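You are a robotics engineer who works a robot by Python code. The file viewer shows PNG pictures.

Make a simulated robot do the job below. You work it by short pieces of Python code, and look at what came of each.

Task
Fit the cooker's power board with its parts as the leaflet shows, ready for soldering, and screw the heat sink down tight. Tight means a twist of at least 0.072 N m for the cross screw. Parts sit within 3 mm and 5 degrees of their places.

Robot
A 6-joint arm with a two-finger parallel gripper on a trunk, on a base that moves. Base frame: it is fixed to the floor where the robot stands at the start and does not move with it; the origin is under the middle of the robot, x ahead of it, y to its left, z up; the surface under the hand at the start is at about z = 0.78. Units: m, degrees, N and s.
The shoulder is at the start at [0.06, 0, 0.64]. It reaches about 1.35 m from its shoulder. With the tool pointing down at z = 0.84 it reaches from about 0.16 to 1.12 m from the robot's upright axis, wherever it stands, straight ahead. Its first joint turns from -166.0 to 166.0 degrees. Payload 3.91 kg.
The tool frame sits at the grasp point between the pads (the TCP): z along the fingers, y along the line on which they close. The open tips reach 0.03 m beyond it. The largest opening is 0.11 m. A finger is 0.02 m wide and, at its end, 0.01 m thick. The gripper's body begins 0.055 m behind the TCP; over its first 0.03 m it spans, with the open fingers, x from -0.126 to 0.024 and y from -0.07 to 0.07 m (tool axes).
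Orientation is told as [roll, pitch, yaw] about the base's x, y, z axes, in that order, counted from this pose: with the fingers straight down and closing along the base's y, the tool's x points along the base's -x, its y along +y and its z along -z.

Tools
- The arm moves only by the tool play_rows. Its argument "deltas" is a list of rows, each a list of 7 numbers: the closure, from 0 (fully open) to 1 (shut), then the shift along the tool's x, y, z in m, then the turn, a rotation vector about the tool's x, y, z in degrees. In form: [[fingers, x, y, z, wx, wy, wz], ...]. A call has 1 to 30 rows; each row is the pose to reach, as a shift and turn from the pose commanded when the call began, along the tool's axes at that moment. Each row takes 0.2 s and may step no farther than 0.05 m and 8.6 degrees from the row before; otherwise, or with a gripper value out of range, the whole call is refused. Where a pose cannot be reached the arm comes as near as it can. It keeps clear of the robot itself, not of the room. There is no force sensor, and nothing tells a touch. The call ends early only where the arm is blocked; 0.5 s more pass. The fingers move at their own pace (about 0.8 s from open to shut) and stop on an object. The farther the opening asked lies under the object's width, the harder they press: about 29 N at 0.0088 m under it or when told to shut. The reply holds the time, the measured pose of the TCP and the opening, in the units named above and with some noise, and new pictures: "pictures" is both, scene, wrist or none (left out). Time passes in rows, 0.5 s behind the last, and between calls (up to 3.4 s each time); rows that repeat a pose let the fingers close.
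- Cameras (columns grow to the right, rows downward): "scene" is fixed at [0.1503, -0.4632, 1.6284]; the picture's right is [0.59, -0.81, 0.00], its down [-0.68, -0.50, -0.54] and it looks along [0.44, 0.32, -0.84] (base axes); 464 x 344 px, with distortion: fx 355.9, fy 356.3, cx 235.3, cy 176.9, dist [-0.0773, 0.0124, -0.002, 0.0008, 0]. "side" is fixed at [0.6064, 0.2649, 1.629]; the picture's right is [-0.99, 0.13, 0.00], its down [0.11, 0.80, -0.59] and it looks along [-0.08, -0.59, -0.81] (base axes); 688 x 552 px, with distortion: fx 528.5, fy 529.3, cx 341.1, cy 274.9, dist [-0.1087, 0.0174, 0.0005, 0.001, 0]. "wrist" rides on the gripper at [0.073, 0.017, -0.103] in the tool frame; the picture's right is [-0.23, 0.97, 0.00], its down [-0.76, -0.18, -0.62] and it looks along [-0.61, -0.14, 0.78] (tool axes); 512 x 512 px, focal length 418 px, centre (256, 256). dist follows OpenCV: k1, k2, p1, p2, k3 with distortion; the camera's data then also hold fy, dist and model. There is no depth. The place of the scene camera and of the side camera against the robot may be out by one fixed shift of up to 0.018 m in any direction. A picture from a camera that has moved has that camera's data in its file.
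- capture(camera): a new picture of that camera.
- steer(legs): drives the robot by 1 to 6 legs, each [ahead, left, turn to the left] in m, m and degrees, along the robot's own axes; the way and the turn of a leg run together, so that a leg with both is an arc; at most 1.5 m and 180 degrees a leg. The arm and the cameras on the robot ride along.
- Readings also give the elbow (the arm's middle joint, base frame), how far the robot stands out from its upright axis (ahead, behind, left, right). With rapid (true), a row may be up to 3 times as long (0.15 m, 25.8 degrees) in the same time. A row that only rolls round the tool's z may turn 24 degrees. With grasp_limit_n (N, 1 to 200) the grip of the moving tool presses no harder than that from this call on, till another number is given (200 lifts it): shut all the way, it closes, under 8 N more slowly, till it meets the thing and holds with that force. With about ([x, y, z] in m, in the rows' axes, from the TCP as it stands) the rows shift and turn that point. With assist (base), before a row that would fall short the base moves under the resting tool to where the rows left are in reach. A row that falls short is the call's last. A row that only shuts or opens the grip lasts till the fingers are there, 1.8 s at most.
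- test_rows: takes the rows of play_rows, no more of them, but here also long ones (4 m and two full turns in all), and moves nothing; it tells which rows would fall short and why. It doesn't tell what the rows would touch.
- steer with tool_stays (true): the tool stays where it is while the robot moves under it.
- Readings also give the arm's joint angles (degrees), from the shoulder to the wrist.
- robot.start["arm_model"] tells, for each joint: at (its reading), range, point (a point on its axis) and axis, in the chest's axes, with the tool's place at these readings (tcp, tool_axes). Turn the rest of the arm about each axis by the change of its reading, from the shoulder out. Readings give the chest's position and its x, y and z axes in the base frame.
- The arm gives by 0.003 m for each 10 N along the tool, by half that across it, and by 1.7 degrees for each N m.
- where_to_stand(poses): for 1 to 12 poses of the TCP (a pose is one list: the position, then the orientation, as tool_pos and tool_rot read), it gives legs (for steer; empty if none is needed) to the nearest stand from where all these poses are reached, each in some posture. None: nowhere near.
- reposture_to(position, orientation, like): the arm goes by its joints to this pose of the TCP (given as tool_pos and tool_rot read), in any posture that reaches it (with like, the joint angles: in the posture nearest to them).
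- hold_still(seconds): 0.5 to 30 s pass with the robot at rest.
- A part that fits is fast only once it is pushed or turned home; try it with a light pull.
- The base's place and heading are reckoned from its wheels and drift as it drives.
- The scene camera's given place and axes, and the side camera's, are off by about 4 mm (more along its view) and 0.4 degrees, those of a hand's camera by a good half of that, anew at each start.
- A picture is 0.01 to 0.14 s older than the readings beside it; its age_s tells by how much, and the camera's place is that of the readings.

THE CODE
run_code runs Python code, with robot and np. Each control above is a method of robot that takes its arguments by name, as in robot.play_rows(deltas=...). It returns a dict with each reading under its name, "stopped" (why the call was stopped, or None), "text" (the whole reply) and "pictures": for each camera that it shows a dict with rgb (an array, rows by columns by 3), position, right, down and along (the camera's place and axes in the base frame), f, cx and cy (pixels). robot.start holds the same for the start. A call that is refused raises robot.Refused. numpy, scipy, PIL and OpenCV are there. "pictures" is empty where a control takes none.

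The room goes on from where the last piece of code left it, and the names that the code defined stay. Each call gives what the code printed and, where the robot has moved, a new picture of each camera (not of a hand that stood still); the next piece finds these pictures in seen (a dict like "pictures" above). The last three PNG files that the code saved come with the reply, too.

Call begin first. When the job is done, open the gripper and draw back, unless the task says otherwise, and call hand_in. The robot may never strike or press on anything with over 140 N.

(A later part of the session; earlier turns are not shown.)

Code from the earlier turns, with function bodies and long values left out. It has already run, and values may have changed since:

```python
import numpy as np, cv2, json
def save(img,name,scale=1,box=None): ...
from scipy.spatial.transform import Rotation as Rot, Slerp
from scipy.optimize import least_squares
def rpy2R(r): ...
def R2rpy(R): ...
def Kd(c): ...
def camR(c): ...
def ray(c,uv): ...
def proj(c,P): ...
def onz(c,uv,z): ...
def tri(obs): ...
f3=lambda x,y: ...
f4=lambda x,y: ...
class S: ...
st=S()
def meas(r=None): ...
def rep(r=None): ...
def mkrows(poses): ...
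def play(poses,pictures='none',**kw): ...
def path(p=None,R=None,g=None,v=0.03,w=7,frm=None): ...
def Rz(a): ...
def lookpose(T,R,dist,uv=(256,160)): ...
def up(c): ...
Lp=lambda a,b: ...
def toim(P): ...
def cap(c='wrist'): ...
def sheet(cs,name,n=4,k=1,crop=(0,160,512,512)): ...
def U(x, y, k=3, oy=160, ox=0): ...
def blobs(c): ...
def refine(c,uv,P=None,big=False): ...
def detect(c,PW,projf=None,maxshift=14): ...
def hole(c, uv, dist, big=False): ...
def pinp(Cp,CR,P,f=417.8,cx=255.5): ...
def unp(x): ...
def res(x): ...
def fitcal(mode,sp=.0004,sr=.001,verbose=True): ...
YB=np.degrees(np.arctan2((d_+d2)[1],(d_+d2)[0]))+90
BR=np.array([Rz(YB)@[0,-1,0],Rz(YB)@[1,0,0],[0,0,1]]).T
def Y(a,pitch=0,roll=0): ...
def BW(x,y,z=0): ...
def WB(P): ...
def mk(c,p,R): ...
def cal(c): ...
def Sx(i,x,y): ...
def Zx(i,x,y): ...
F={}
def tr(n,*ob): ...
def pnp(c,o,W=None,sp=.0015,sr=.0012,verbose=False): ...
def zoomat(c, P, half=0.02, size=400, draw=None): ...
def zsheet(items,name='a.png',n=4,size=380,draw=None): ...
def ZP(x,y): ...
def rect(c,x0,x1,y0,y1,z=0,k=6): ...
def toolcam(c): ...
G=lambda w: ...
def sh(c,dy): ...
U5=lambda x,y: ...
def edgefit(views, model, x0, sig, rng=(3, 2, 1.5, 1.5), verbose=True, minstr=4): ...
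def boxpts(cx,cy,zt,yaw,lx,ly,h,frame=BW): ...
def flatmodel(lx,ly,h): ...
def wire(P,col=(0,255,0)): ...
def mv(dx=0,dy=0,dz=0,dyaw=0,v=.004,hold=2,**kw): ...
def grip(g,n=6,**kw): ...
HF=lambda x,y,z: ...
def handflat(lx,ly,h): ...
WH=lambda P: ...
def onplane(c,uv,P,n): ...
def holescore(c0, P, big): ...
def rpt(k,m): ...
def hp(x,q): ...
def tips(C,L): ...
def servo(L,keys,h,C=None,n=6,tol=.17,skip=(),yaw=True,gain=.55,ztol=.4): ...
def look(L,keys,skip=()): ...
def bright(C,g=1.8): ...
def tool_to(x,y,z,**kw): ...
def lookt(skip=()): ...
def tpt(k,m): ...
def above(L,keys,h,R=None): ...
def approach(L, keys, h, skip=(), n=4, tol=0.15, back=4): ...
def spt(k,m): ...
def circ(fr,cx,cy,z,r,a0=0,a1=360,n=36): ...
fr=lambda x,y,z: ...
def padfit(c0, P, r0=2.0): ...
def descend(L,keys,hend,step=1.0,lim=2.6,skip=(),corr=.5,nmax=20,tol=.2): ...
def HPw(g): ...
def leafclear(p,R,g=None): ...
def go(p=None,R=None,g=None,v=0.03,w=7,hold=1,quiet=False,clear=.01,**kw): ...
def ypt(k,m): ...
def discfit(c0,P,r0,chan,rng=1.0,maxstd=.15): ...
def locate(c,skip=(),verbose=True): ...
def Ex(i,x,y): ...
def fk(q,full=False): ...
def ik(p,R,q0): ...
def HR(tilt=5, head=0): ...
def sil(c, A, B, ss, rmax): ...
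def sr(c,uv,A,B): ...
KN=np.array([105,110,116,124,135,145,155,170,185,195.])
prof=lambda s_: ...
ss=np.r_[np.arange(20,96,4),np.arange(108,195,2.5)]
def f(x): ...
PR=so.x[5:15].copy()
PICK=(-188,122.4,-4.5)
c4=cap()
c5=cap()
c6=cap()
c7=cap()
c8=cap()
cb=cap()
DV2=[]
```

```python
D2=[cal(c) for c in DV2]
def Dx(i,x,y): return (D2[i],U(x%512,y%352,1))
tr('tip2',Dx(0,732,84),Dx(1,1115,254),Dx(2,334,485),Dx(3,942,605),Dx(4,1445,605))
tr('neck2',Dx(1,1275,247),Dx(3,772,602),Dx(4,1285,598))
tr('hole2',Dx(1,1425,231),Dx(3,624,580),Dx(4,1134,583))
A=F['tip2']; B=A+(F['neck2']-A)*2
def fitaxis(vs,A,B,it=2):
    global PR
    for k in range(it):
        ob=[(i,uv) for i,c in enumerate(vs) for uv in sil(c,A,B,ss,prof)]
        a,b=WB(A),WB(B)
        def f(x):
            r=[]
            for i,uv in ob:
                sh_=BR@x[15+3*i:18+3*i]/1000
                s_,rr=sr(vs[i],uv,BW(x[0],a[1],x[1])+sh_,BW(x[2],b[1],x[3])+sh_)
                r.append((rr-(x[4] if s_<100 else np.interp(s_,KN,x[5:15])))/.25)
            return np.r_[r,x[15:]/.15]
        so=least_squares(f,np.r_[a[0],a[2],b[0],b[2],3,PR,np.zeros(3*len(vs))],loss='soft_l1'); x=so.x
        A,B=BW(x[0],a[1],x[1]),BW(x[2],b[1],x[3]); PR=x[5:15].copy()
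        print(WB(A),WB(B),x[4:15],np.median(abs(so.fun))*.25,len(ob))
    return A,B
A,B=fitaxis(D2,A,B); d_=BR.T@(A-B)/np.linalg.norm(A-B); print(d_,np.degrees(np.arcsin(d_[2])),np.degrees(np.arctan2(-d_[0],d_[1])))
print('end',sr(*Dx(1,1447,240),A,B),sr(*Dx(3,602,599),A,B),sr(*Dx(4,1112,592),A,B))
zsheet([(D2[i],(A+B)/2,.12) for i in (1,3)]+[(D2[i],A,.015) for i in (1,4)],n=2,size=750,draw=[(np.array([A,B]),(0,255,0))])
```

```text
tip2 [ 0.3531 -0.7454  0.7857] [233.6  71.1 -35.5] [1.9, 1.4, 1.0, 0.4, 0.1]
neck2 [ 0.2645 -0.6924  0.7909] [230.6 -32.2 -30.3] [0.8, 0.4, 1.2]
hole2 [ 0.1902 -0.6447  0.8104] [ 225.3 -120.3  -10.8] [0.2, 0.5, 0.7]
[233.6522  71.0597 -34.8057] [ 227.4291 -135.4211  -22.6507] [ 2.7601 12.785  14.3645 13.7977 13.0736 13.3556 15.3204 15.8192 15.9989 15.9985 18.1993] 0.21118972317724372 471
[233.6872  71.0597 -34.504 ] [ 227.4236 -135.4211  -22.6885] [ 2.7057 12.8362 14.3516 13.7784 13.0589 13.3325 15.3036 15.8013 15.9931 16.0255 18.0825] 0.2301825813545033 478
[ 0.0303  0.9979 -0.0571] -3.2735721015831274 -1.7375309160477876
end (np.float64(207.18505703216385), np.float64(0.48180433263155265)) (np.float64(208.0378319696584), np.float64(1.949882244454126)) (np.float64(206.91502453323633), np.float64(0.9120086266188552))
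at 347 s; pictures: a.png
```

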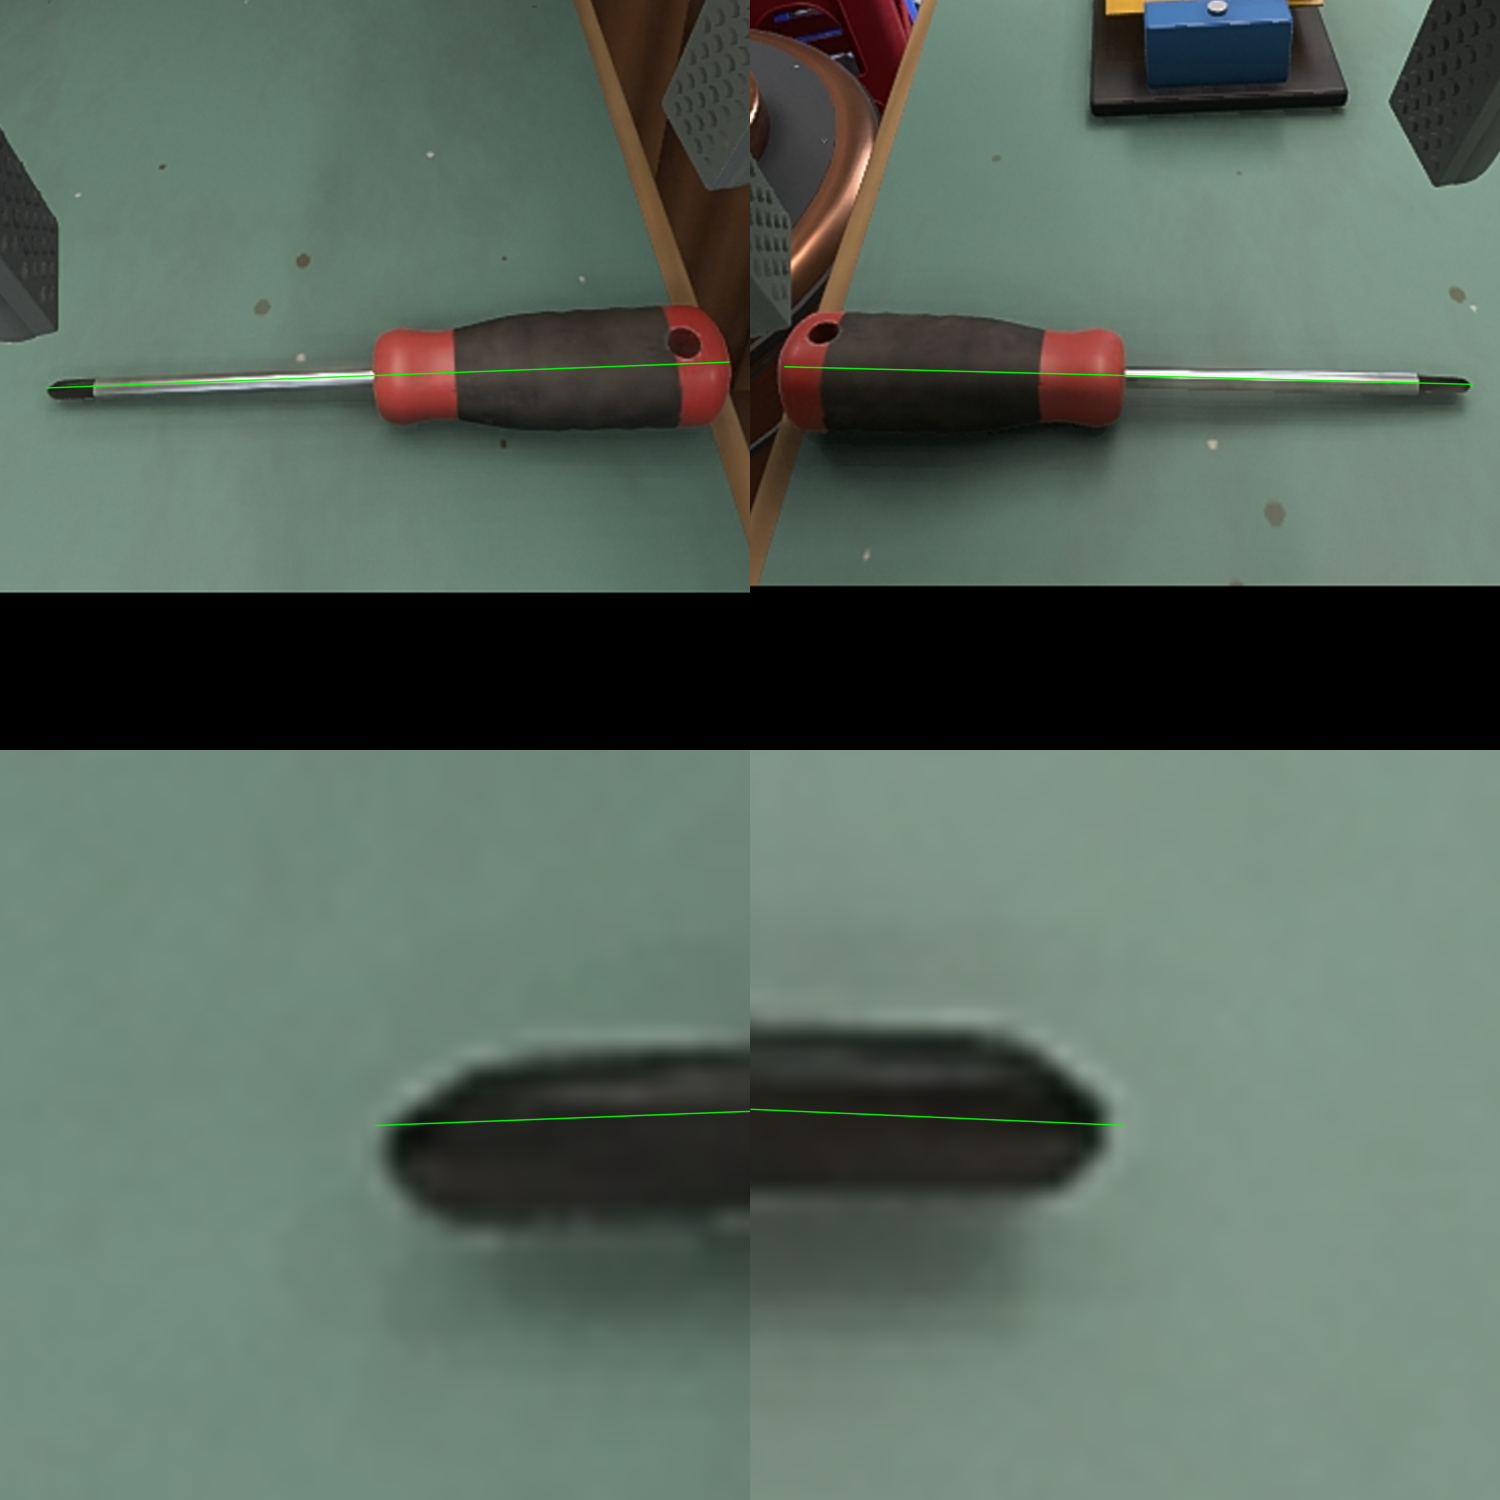

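```python
TILT,HEAD=3.1,-1.7
RH=HR(TILT,HEAD); DTIP=BW(233.6,71.0,-35.6); DZ=RH[:,2]; LT=.172   # tip lies LT beyond the TCP
go(BW(230,-120,140),Y(YB),quiet=True,g=G(.052)); go(BW(228,-200,140),Y(-128),hold=2)
q0=np.array(st.last['joint angles']); print(q0)
qa,_=ik(st.p,st.R,q0); pH=BW(226,-205,110); qb,e=ik(pH,RH,[93,13,0,128,107,70,37]); print(qb,e)
def jpath(qa,qb,n,g): return [(g,)+fk(qa+(qb-qa)*k/n) for k in range(1,n+1)]
ps=jpath(qa,qb,20,st.g)
print(np.round([WB(p) for g,p,R in ps[::3]])); print(np.round([WB(p+HPw(g)@R.T)[:,2].min() for g,p,R in ps[::3]]))
print(robot.test_rows(deltas=mkrows(ps))['text'])
SW=[(st.p.copy(),st.R.copy())]+[(p,R) for g,p,R in ps]
```

```text
t 353.9 pos [ 0.1191 -0.6084  0.9622] rot [-0.1, 0.2, -127.9] w 0.0517 err_mm [-0.2 -0.3  1. ] err_deg [ 0.2 -0.   0.1] stop None
[84.5  1.7  0.  99.6  0.1 78.8 43.3]
[103.465    0.0375   0.     126.7479  98.1367  74.1809  52.5733] 5.551115123125783e-16
[[ 219. -198.  129.]
 [ 196. -188.  105.]
 [ 179. -179.   92.]
 [ 173. -171.   90.]
 [ 178. -170.   94.]
 [ 193. -177.  101.]
 [ 217. -196.  108.]]
[ 97.  67.  53.  36.  10.  -6. -13.]
every row is in reach
at 354 s; pictures: scene, wrist, side
```

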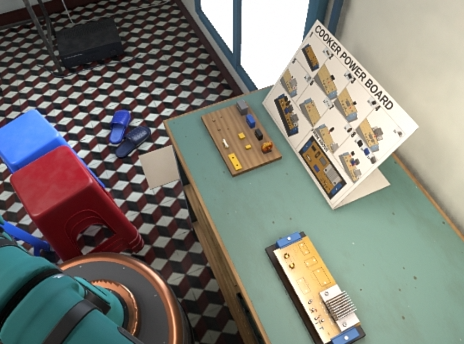

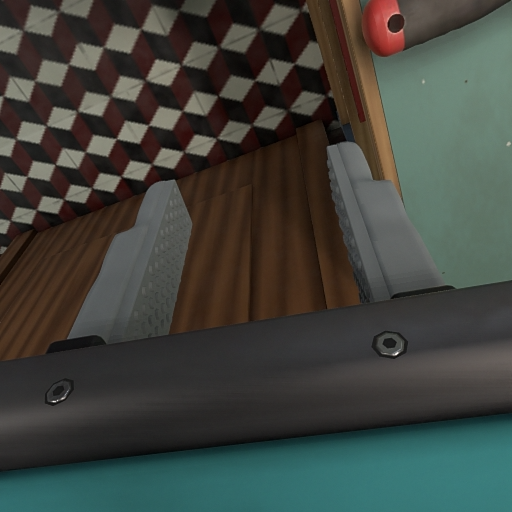

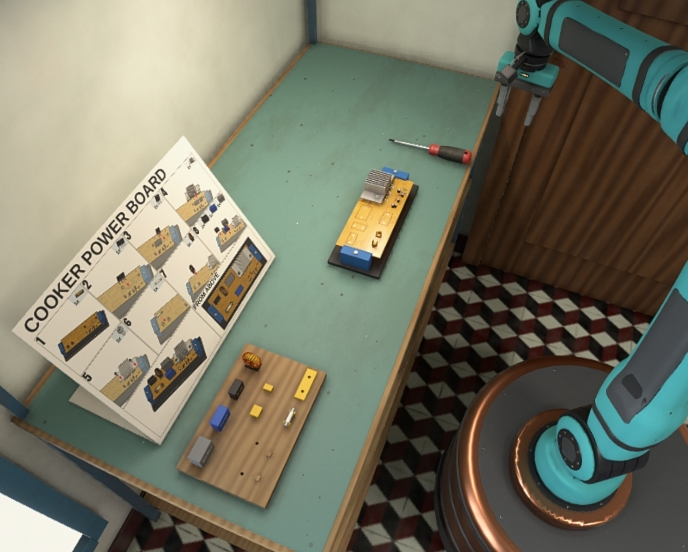

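```python
play(ps+[ps[-1]]); rep()
pre=DTIP-DZ*(LT+.085)+[0,0,.002]; print(WB(pre))
go(BW(*WB(pre)[:2],40),RH,v=.02,quiet=True); go(pre,RH,v=.012,hold=2); print(st.last['joint angles'])
c1=cap(); t1=toolcam(c1)
im,_=zoomat(t1,np.array([0,0,.12]),.075,1100,draw=[(np.array([[0,0,.05],[0,0,LT+.085]]),(0,255,0)),(np.array([0,0,LT+.085]),(255,255,0))]); save(im,'a.png')
```

```text
t 358.4 pos [ 0.1167 -0.6025  0.9325] rot [0.8, 86.9, 149.9] w 0.0517 err_mm [0.7 1.4 1.3] err_deg [-0.  0.  0.] stop None
[ 225.9869 -185.511   -19.7017]
t 361.1 pos [ 0.1323 -0.6132  0.8017] rot [1.8, 86.8, 150.9] w 0.0517 err_mm [-0.7  0.2  0.2] err_deg [-0.   0.1  0. ] stop None
[101.6, 9.4, 0.0, 132.5, 103.6, 75.8, 36.7]
at 361 s; pictures: scene, wrist, side, a.png
```

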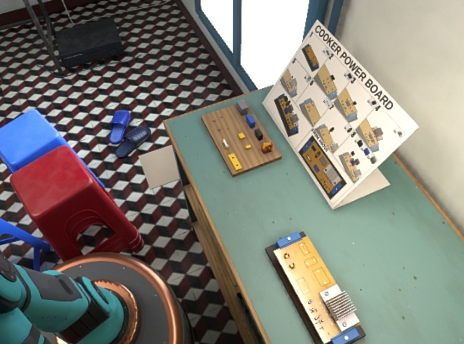

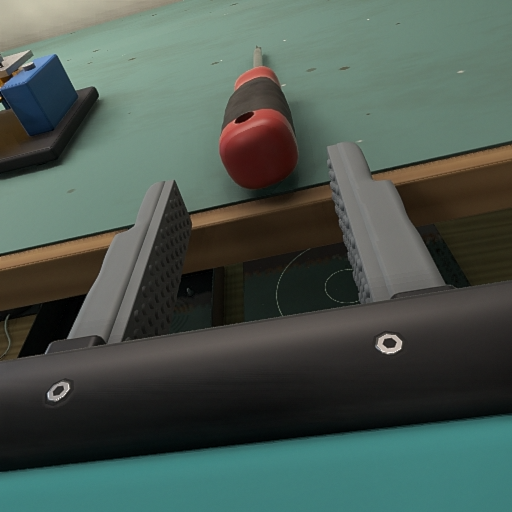

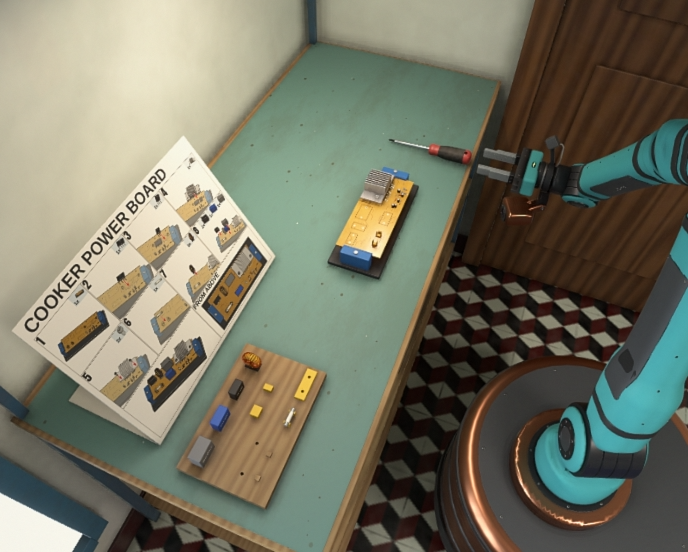

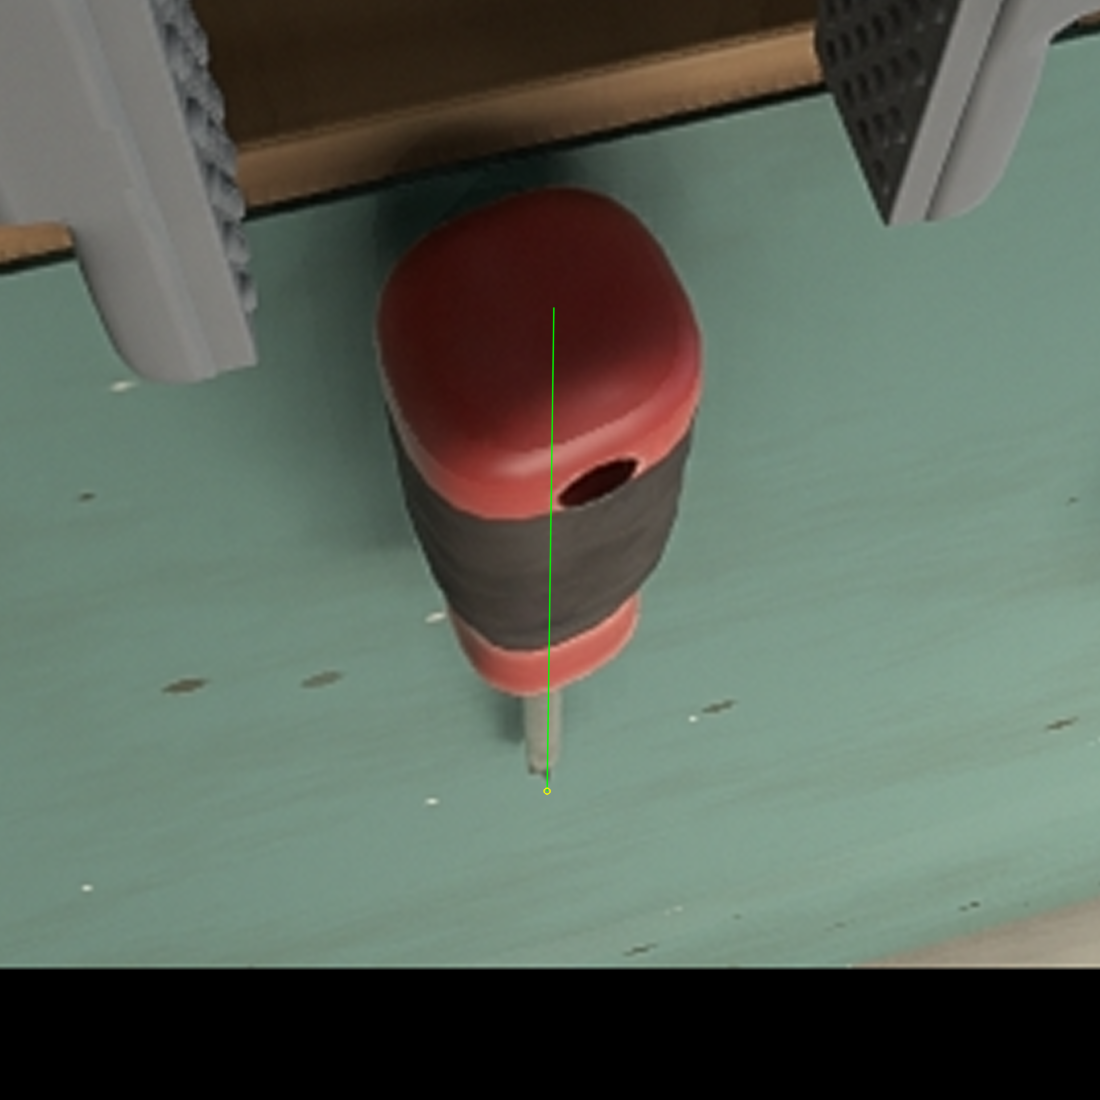

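```python
_,M=zoomat(t1,np.array([0,0,.12]),.075,1100)
Zr=lambda x,y:M@[x,y,1]
spots={'a':((185,686),[(0,823,154),(1,1239,190),(2,359,610)]),'b':((322,680),[(0,792,145),(1,1219,213),(2,339,577)]),'c':((87,496),[(0,858,255),(1,1349,189)]),'d':((122,385),[(0,857,304),(1,1391,199),(2,290,725)]),'e':((718,707),[(0,684,88),(2,296,460),(3,935,560),(4,1444,550)]),'f':((693,718),[(0,691,85),(2,304,460),(3,944,568),(4,1452,558)]),'g':((432,801),[(0,781,65),(2,404,516)])}
def speck(c,uv,n=3):
    g=c['rgb'].astype(float).mean(2); x0,y0=np.round(uv).astype(int); P=g[y0-n-2:y0+n+3,x0-n-2:x0+n+3]; w=np.abs(P-np.median(P)); w=np.clip(w-.4*w.max(),0,None)
    yy,xx=np.mgrid[-n-2:n+3,-n-2:n+3]; return np.array([x0+(w*xx).sum()/w.sum(),y0+(w*yy).sum()/w.sum()])
C1=cal(c1); SW_={};o={}
for k,(q,obs) in spots.items():
    ob=[Dx(*v) for v in obs if v[2]<704]; P,e=tri(ob); print(k,WB(P),e,np.round(proj(C1,P)-Zr(*q),1))
    P=np.mean([onz(c,uv,BW(0,0,-40.8)[2]) for c,uv in ob],0); SW_[k]=P; o[k]=Zr(*q)
C1p=pnp(c1,o,SW_,sp=.003,sr=.008); print(C1p['rms'],WB(C1p['p'])-WB(st.p),np.degrees(Rot.from_matrix(st.R.T@C1p['R']).as_rotvec()))
for k in ('tip2','neck2','hole2'): print(k,C1p['R'].T@(F[k]-C1p['p'])*1000)
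print(Zr(598,483),proj(C1p,F['hole2']),Zr(539,770),proj(C1p,F['tip2']))
```

```text
a [285.9631  -4.155  -39.9489] [1.8, 1.0, 1.5] [-1.8 -4.6]
b [266.3539   8.7618 -40.531 ] [1.5, 1.4, 1.0] [-1.2 -3.7]
c [278.6113 -81.4518 -30.8327] [7.4, 6.0] [-12.  -16.6]
d [ 267.0638 -107.2759  -28.1719] [10.2, 8.0] [-17.4 -21.2]
e [196.6683  79.6103 -39.6219] [2.0, 0.7, 0.8, 0.8] [-0.9 -4. ]
f [201.8408  84.5297 -42.0223] [0.8, 0.3, 0.8, 0.6] [ 0.1 -1.7]
g [284.9252  90.1868 -51.1189] [8.4, 9.8] [36.3  1.8]
8.98154047862792 [-1.9506 -2.6785 -2.5792] [-0.4199  1.2949 -1.6339]
tip2 [ -5.0889  -0.1357 259.7119]
neck2 [ -3.1088   0.7824 156.3197]
hole2 [13.6723 -0.8169 67.5298]
[243.7346 117.0172] [245.0419 111.1049] [258.0316  47.471 ] [257.512   48.5883]
at 361 s; pictures: none, as the robot has not moved
```

```python
W={k:SW_[k] for k in 'abef'}; o2={k:o[k] for k in 'abef'}
W['hole']=F['hole2']; o2['hole']=Zr(598,483)
for k in 'cd':
    print(k,WB(onz(C1,o[k],BW(0,0,-42.5)[2])))
for k,obs in dict(c=[(0,858,255)],d=[(0,857,304)]).items():
    W[k]=onz(*Dx(*obs[0]),BW(0,0,-40.8)[2]); o2[k]=o[k]; print(WB(W[k]))
for k in W: print(k,np.round(proj(C1,W[k])-o2[k],1))
C1p=pnp(c1,o2,W,sp=.003,sr=.008); print(C1p['rms'],WB(C1p['p'])-WB(st.p),np.degrees(Rot.from_matrix(st.R.T@C1p['R']).as_rotvec()))
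for k in ('tip2','neck2','hole2'): print(k,C1p['R'].T@(F[k]-C1p['p'])*1000)
print(Zr(598,483),proj(C1p,F['hole2']),Zr(539,770),proj(C1p,F['tip2']))
```

```text
c [284.6444 -77.983  -42.5   ]
d [ 274.6326 -103.4354  -42.5   ]
[284.2421 -75.3992 -40.8   ]
[ 273.5814 -101.1803  -40.8   ]
a [-1.3 -3.5]
b [-1.2 -3.4]
e [-0.8 -2.7]
f [ 0.1 -3.1]
hole [-2.4  0.3]
c [-2.2 -4.9]
d [-3.5 -4.9]
0.6728082684726676 [-1.1489  3.3509 -2.0619] [-0.248   0.8065 -1.5465]
tip2 [ -3.6264   0.0589 253.7174]
neck2 [ -2.5227   0.6537 150.3097]
hole2 [13.5015 -1.2466 61.3861]
[243.7346 117.0172] [243.7352 117.2068] [258.0316  47.471 ] [257.3185  48.351 ]
at 361 s; pictures: none, as the robot has not moved
```

```python
def mvt(dx=0,dy=0,dz=0,w=(0,0,0),v=.006,hold=2,**kw):
    return go(st.p+st.R@np.array([dx,dy,dz])/1000,st.R@Rot.from_rotvec(w,degrees=True).as_matrix(),v=v,hold=hold,**kw)
mvt(-1.2,1.2,0,w=(0,-.5,0)); mvt(0,0,45); ca=cap(); mvt(0,0,35); cb=cap(); print(WB(st.p))
ims=[]
for c,L in ((ca,.209),(cb,.174)):
    ims.append(zoomat(toolcam(c),np.array([0,0,.07]),.06,750,draw=[(np.array([[0,0,L-.207],[0,0,L]]),(0,255,0)),(np.array([0,0,L]),(255,255,0))])[0])
save(np.hstack(ims),'a.png')
cs=cap('side'); u=proj(cs,st.p).astype(int); save(cs['rgb'],'b.png',8,(u[0]-75,u[1]-45,u[0]+75,u[1]+65))
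```

```text
t 361.8 pos [ 0.1322 -0.6131  0.8014] rot [-1.6, 86.4, 147.5] w 0.0517 err_mm [-0.1  1.3  1.1] err_deg [ 0.1 -0.1  0. ] stop None
t 363.9 pos [ 0.1712 -0.6367  0.7975] rot [-2.1, 86.5, 146.9] w 0.0517 err_mm [0.4 0.8 0. ] err_deg [ 0.1 -0.2 -0.1] stop None
t 365.6 pos [ 0.2009 -0.6541  0.7947] rot [-2.0, 86.3, 147.1] w 0.0517 err_mm [ 0.1  1.4 -0.6] err_deg [0.2 0.  0. ] stop None
[ 229.553  -105.8036  -25.9233]
at 366 s; pictures: scene, wrist, side, a.png, b.png
```

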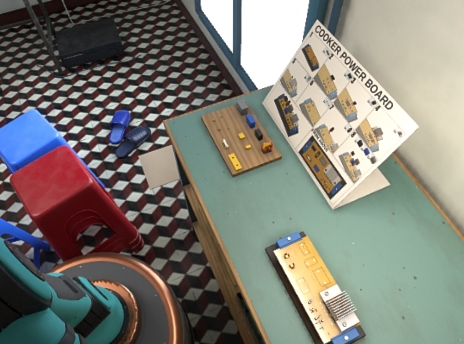

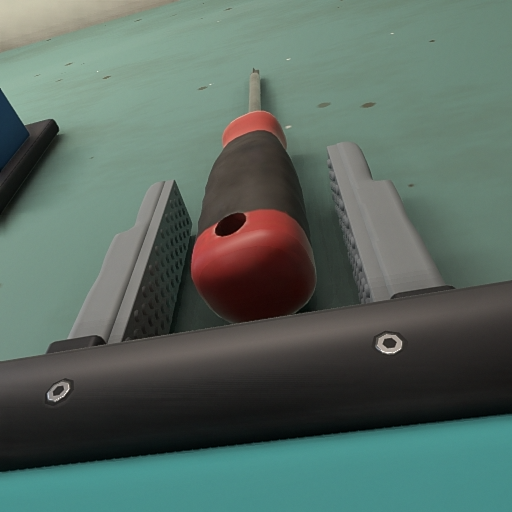

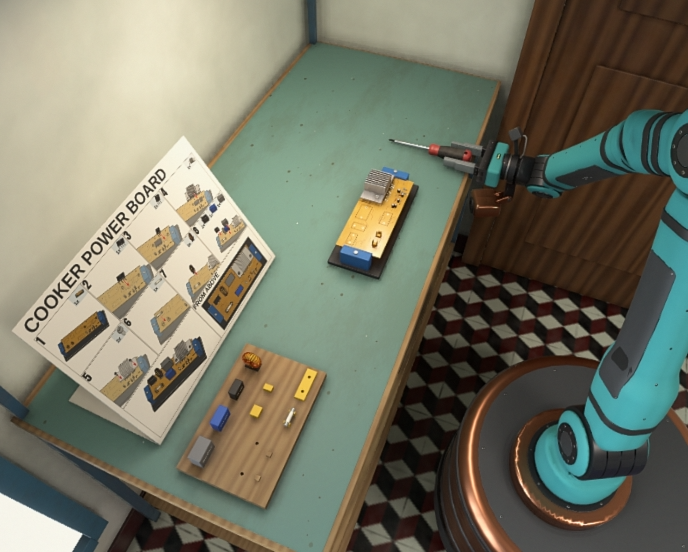

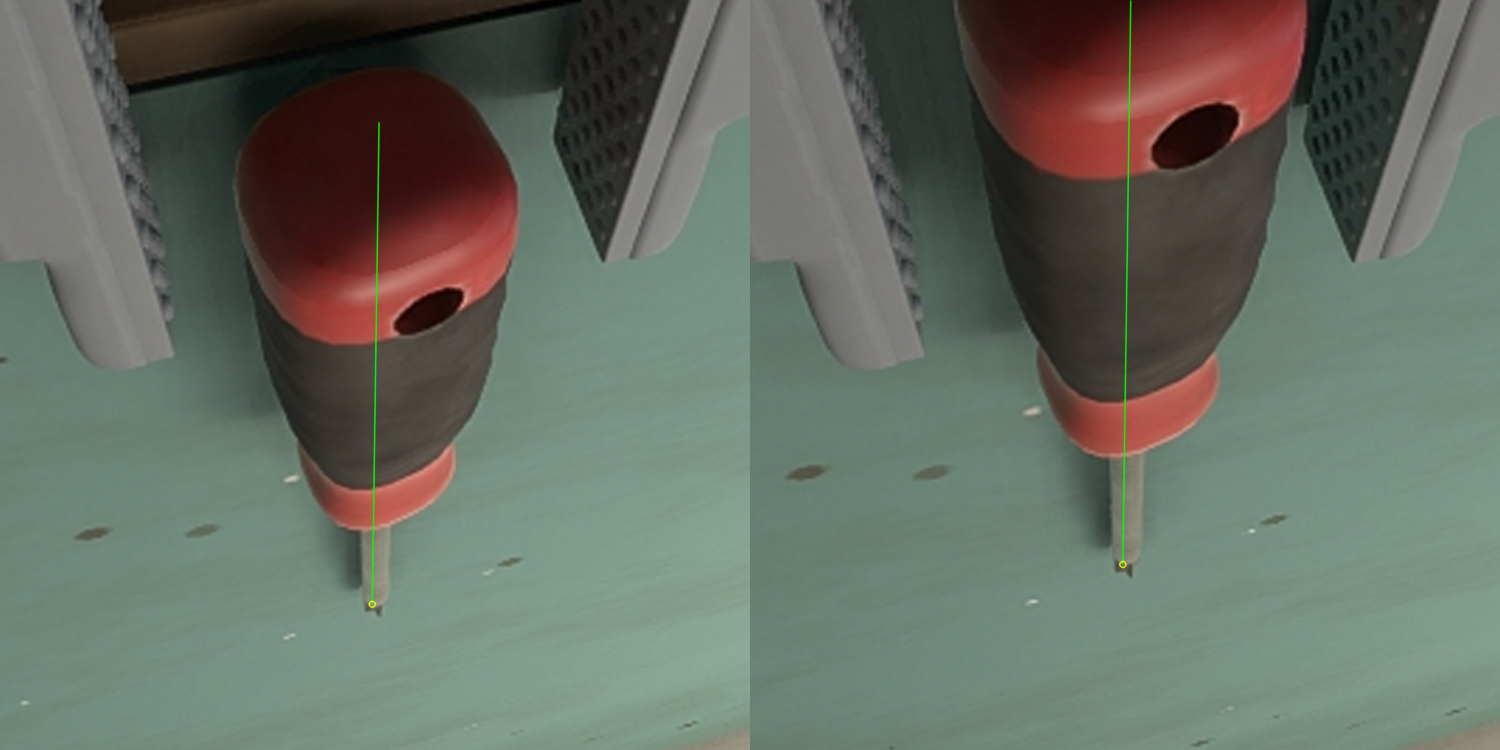

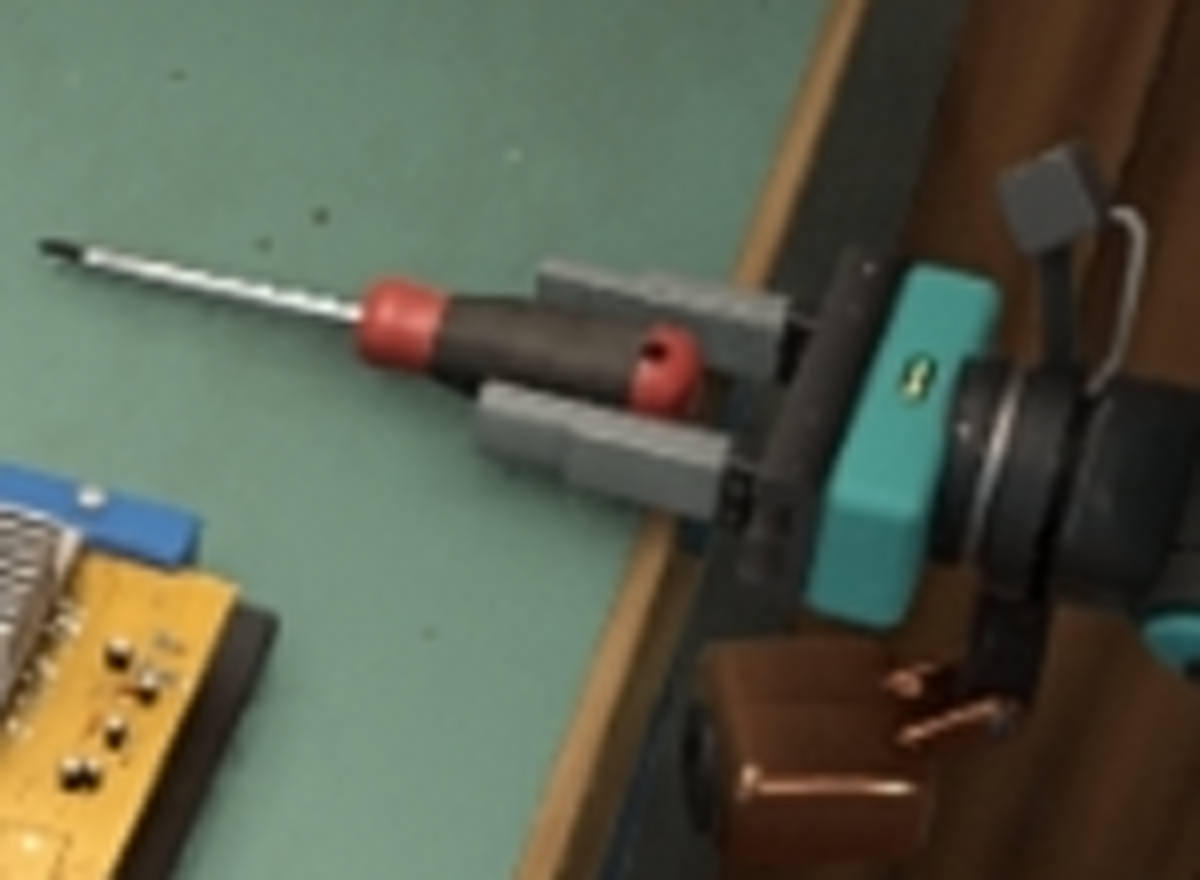

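```python
mvt(0,-.5,0,w=(0,.3,0)); grip(G(.018),8,grasp_limit_n=25); ca=cap()
REG_P,REG_R=st.p.copy(),st.R.copy()
go(st.p+[0,0,.012],v=.003,hold=2); cb=cap(); go(st.p+[0,0,.05],v=.01,hold=2); cc=cap()
def tipview(cs,L=.174,name='a.png',half=.02,size=500,n=3):
    zsheet([(toolcam(c),np.array([0,0,L-.01]),half) for c in cs],name=name,n=n,size=size,draw=[(np.array([[0,0,L-.1],[0,0,L]]),(0,255,0)),(np.array([0,0,L]),(255,255,0))])
tipview([ca,cb,cc])
```

```text
t 366.3 pos [ 0.2009 -0.654   0.7942] rot [1.2, 86.8, 150.3] w 0.0517 err_mm [-0.1  1.1 -1.1] err_deg [-0.1 -0.1  0. ] stop None
t 368.7 pos [ 0.201  -0.6538  0.7947] rot [0.5, 86.8, 149.4] w 0.0331 err_mm [-0.   1.3 -0.6] err_deg [-0.1 -0.1 -0.2] stop None
t 370.0 pos [ 0.202  -0.6537  0.8058] rot [0.3, 86.6, 149.4] w 0.0331 err_mm [ 1.   1.4 -1.5] err_deg [0.  0.1 0. ] stop None
t 371.5 pos [ 0.202  -0.6535  0.858 ] rot [-0.1, 86.5, 148.8] w 0.0331 err_mm [1.  1.6 0.7] err_deg [ 0.1  0.2 -0.2] stop None
at 372 s; pictures: scene, wrist, side, a.png
```

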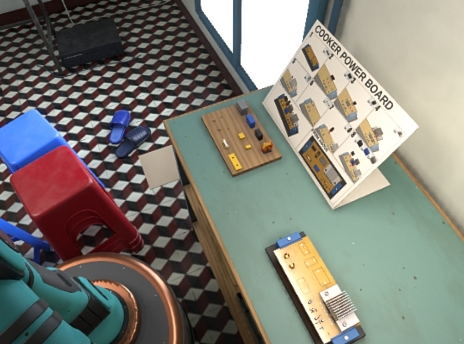

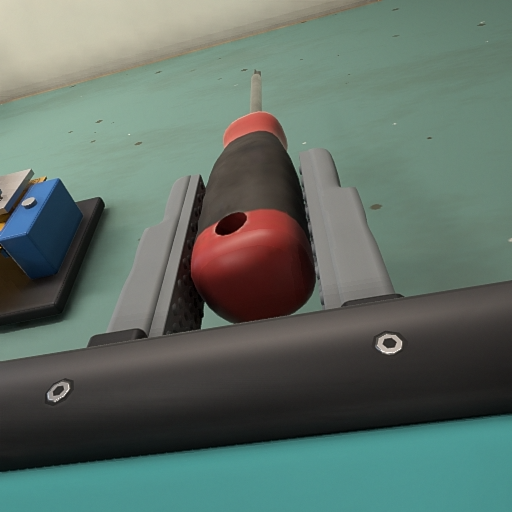

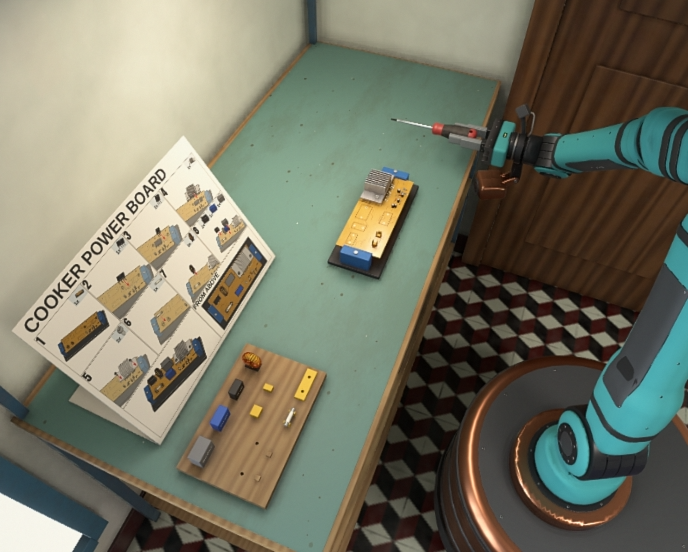

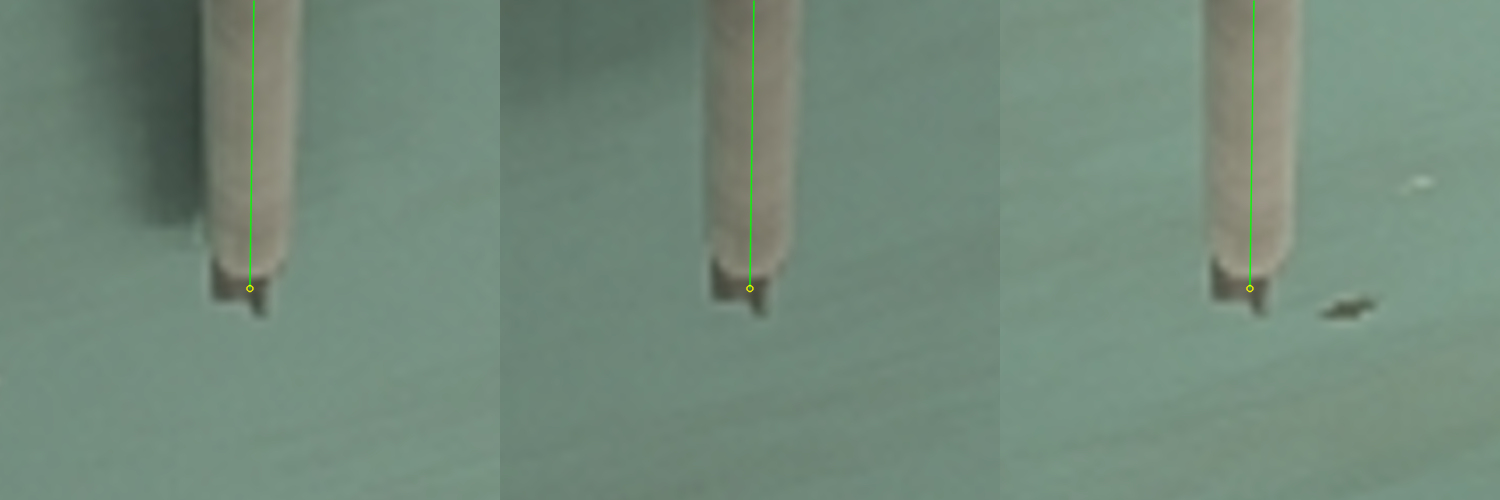

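```python
tc_=toolcam(cc); o_,v_=ray(tc_,np.array([231.,224.]))
for t in np.arange(.098,.112,.002): P=o_+v_*t; print(np.round(P*1000,1),round(np.hypot(*P[:2])*1000,1),round(np.degrees(np.arctan2(P[1],P[0])),1))
go(BW(228,-150,120),v=.02,quiet=True); go(BW(226,-205,215),v=.02,hold=2)
qa,_=ik(st.p,st.R,st.last['joint angles']); qb,_=ik(BW(228,-200,245),Y(-128),[85,0,0,90,0,80,43])
ps=jpath(qa,qb,22,st.g); SW2=[(st.p.copy(),st.R.copy())]+[(p,R) for g,p,R in ps]
print(np.round([WB(p+R@[0,0,.174]) for g,p,R in ps[::3]])); print(robot.test_rows(deltas=mkrows(ps))['text'])
assert min(WB(p+R@[0,0,.174])[2] for g,p,R in ps)>10
play(ps+[ps[-1]]); rep()
go(BW(60,-40,250),Y(-75),quiet=True); go(BW(-10.5,19,240),Y(YB),quiet=True); tool_to(-10.5,19,215,v=.01,hold=2)
c1=cap(); C=locate(c1); print(st.last['joint angles'])
zsheet([(C,BW(-10.5,19,20),.06)],n=1,size=1100)
```

```text
[ 19.2  -0.6 -22.5] 19.2 -1.7
[ 18.1  -0.9 -20.8] 18.1 -3.0
[ 17.1  -1.3 -19.2] 17.1 -4.4
[ 16.   -1.7 -17.5] 16.1 -6.1
[ 14.9  -2.1 -15.9] 15.1 -8.0
[ 13.9  -2.5 -14.2] 14.1 -10.1
[ 12.8  -2.9 -12.6] 13.1 -12.6
t 374.7 pos [ 0.1155 -0.6015  1.0358] rot [1.2, 86.6, 150.3] w 0.0331 err_mm [-0.5  2.4 -0.4] err_deg [-0.   0.1  0. ] stop None
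[[ 215.  -24.  194.]
 [ 172.  -14.  158.]
 [ 143.  -22.  120.]
 [ 130.  -45.   86.]
 [ 134.  -78.   60.]
 [ 154. -117.   47.]
 [ 187. -159.   50.]
 [ 228. -200.   71.]]
every row is in reach
t 379.7 pos [ 0.1169 -0.6073  1.0674] rot [0.1, -0.1, -128.1] w 0.0331 err_mm [-2.4  0.8  1.2] err_deg [-0.1 -0.  -0.1] stop None
t 384.9 pos [ 0.4268 -0.5051  1.0367] rot [-0.3, -0.1, -29.4] w 0.0331 err_mm [-0.1  1.9  0.5] err_deg [-0.3  0.1 -0.2] stop None
marks k1 k2 c1 c2 g1 g2 kR rms 0.09 | tool [-11.17  18.3  215.19] act-cmd [-0.67 -0.7   0.19] rot [ 0.07 -0.2  -0.26]
[54.0, 2.4, 0.0, 91.0, -0.1, 86.2, -24.5]
at 385 s; pictures: scene, wrist, side, a.png
```

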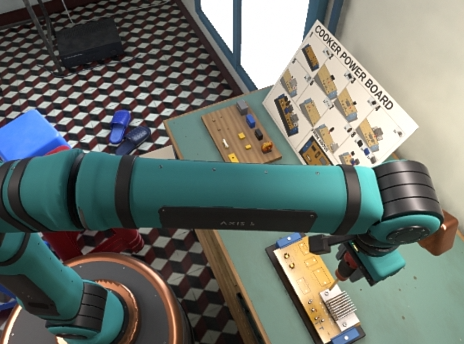

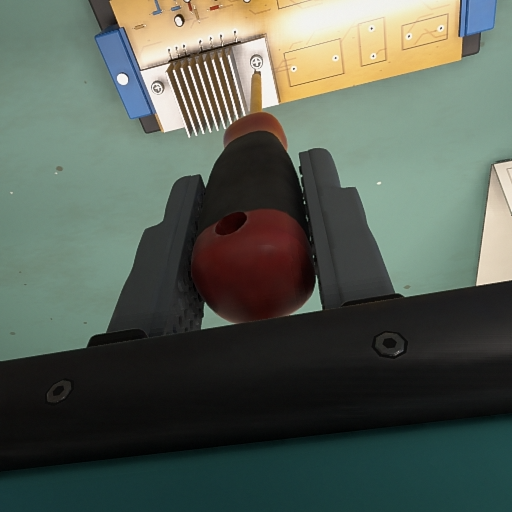

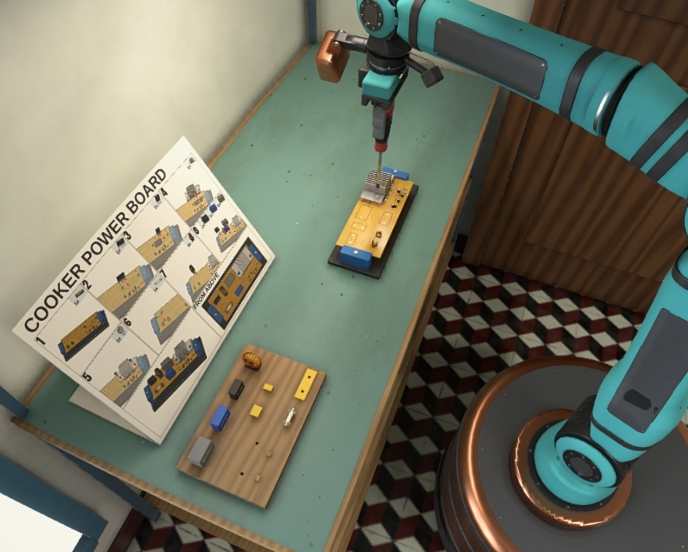

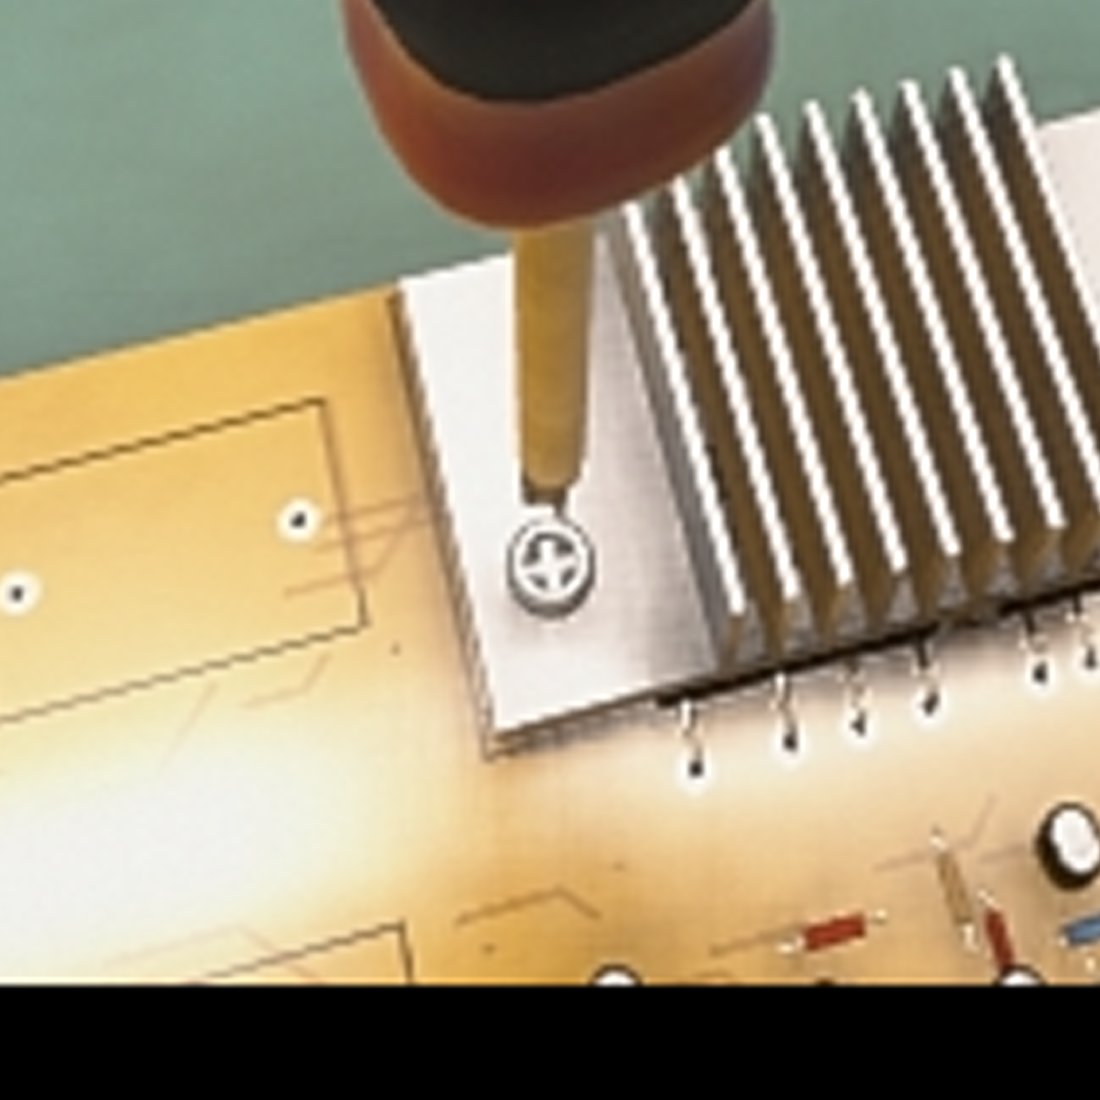

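```python
BIT=np.array([[0,0,.1743]]); YS=YB-8+90
def turn(a,dz=0,w=7,hold=2,**kw):
    n=max(1,int(np.ceil(abs(a)/w))); ps=[(st.g,st.p+np.array([0,0,dz/1000])*k/n,Rz(a*k/n)@st.R) for k in range(1,n+1)]
    return play(ps+[ps[-1]]*hold,**kw)
go(BW(-10.5,19,205),Y(YS),hold=2)
keys=[(-10.5,19,16)]
C=servo(BIT,keys,3,n=6,tol=.3,gain=.7,ztol=.8); print(list(C['o']))
zsheet([(C,BW(-10.5,19,16),.1),(C,BW(-10.5,19,16),.015)],n=2,size=750)
```

```text
t 388.0 pos [ 0.427  -0.5061  1.0273] rot [0.2, -0.1, 52.7] w 0.0331 err_mm [0.1 0.9 1.1] err_deg [ 0.2  0.1 -0.1] stop None
  tip error [-0.35 -0.53 11.97] yaw 0 | n 8 rms 0.07 act-cmd [-0.15 -0.16  0.27]
  tip error [ 0.06 -0.22 -0.38] yaw 0 | n 9 rms 0.07 act-cmd [-0.34 -0.34 -0.11]
['g2', 'b1', 'b2', 'r1', 'r2', 'r3', 'e1', 'e2', 'e3']
at 389 s; pictures: scene, wrist, side, a.png
```

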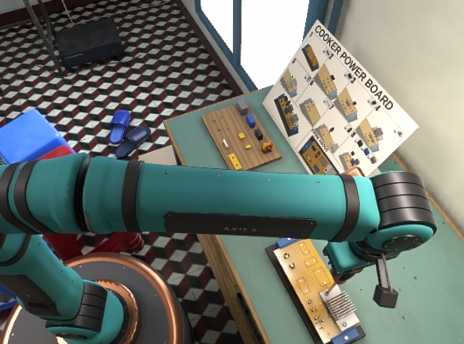

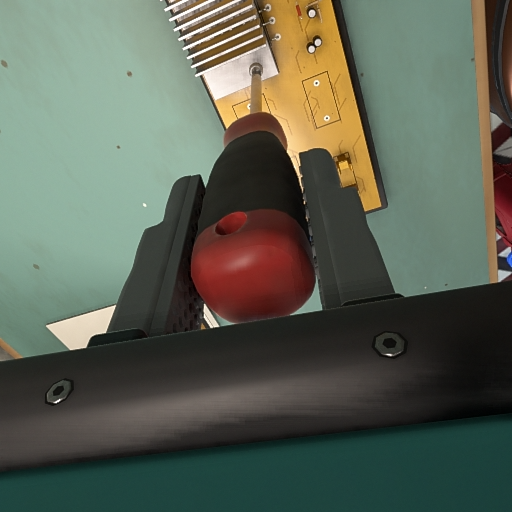

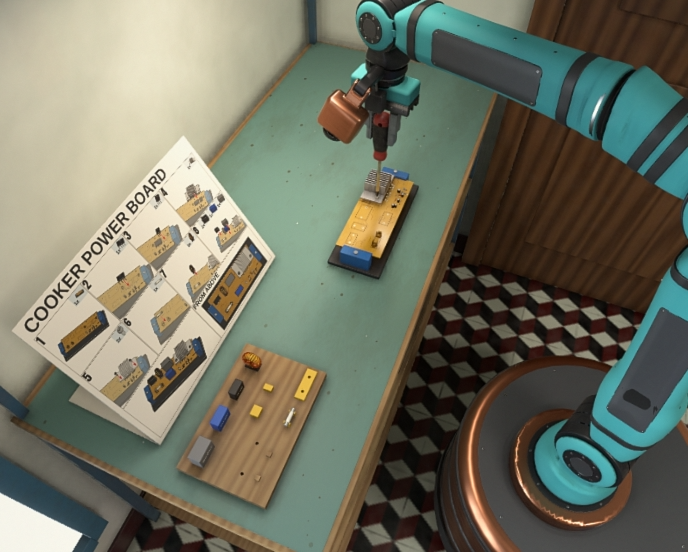

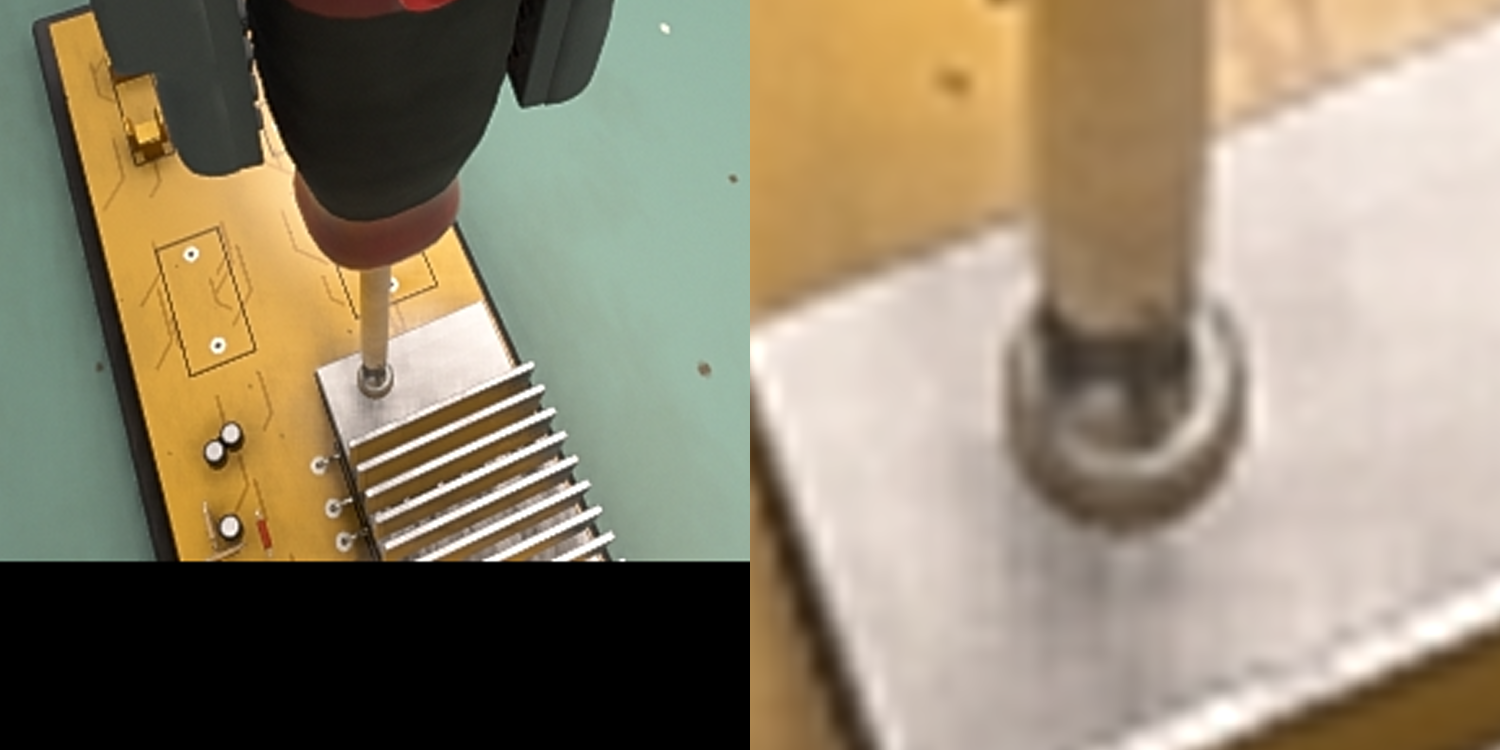

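```python
Cs=descend(BIT,keys,-7,step=1.0,lim=2.2,tol=.35)
zsheet([(C,BW(-10.5,19,16),.012) for C in Cs],n=5,size=300)
```

```text
tips at [0.09 0.19 2.42] | n 8 rms 0.07 act-cmd [-0.33  0.06  0.69] w 0.0331
  tips at [-0.24  0.14  0.92] | n 8 rms 0.07 act-cmd [-0.65  0.2   0.19] w 0.0331
  tips at [-0.22  0.16  0.8 ] | n 8 rms 0.08 act-cmd [-0.63  0.21  1.06] w 0.0331
  tips at [-0.16  0.11  0.45] | n 8 rms 0.09 act-cmd [-0.68 -0.41  1.71] w 0.0331
  tips at [ 0.04  0.1  -0.84] | n 8 rms 0.08 act-cmd [-0.57  0.39  1.42] w 0.0331
  tips at [ 0.07  0.09 -0.58] | n 8 rms 0.07 act-cmd [0.06 0.11 2.69] w 0.0331
at 393 s; pictures: scene, wrist, side, a.png
```

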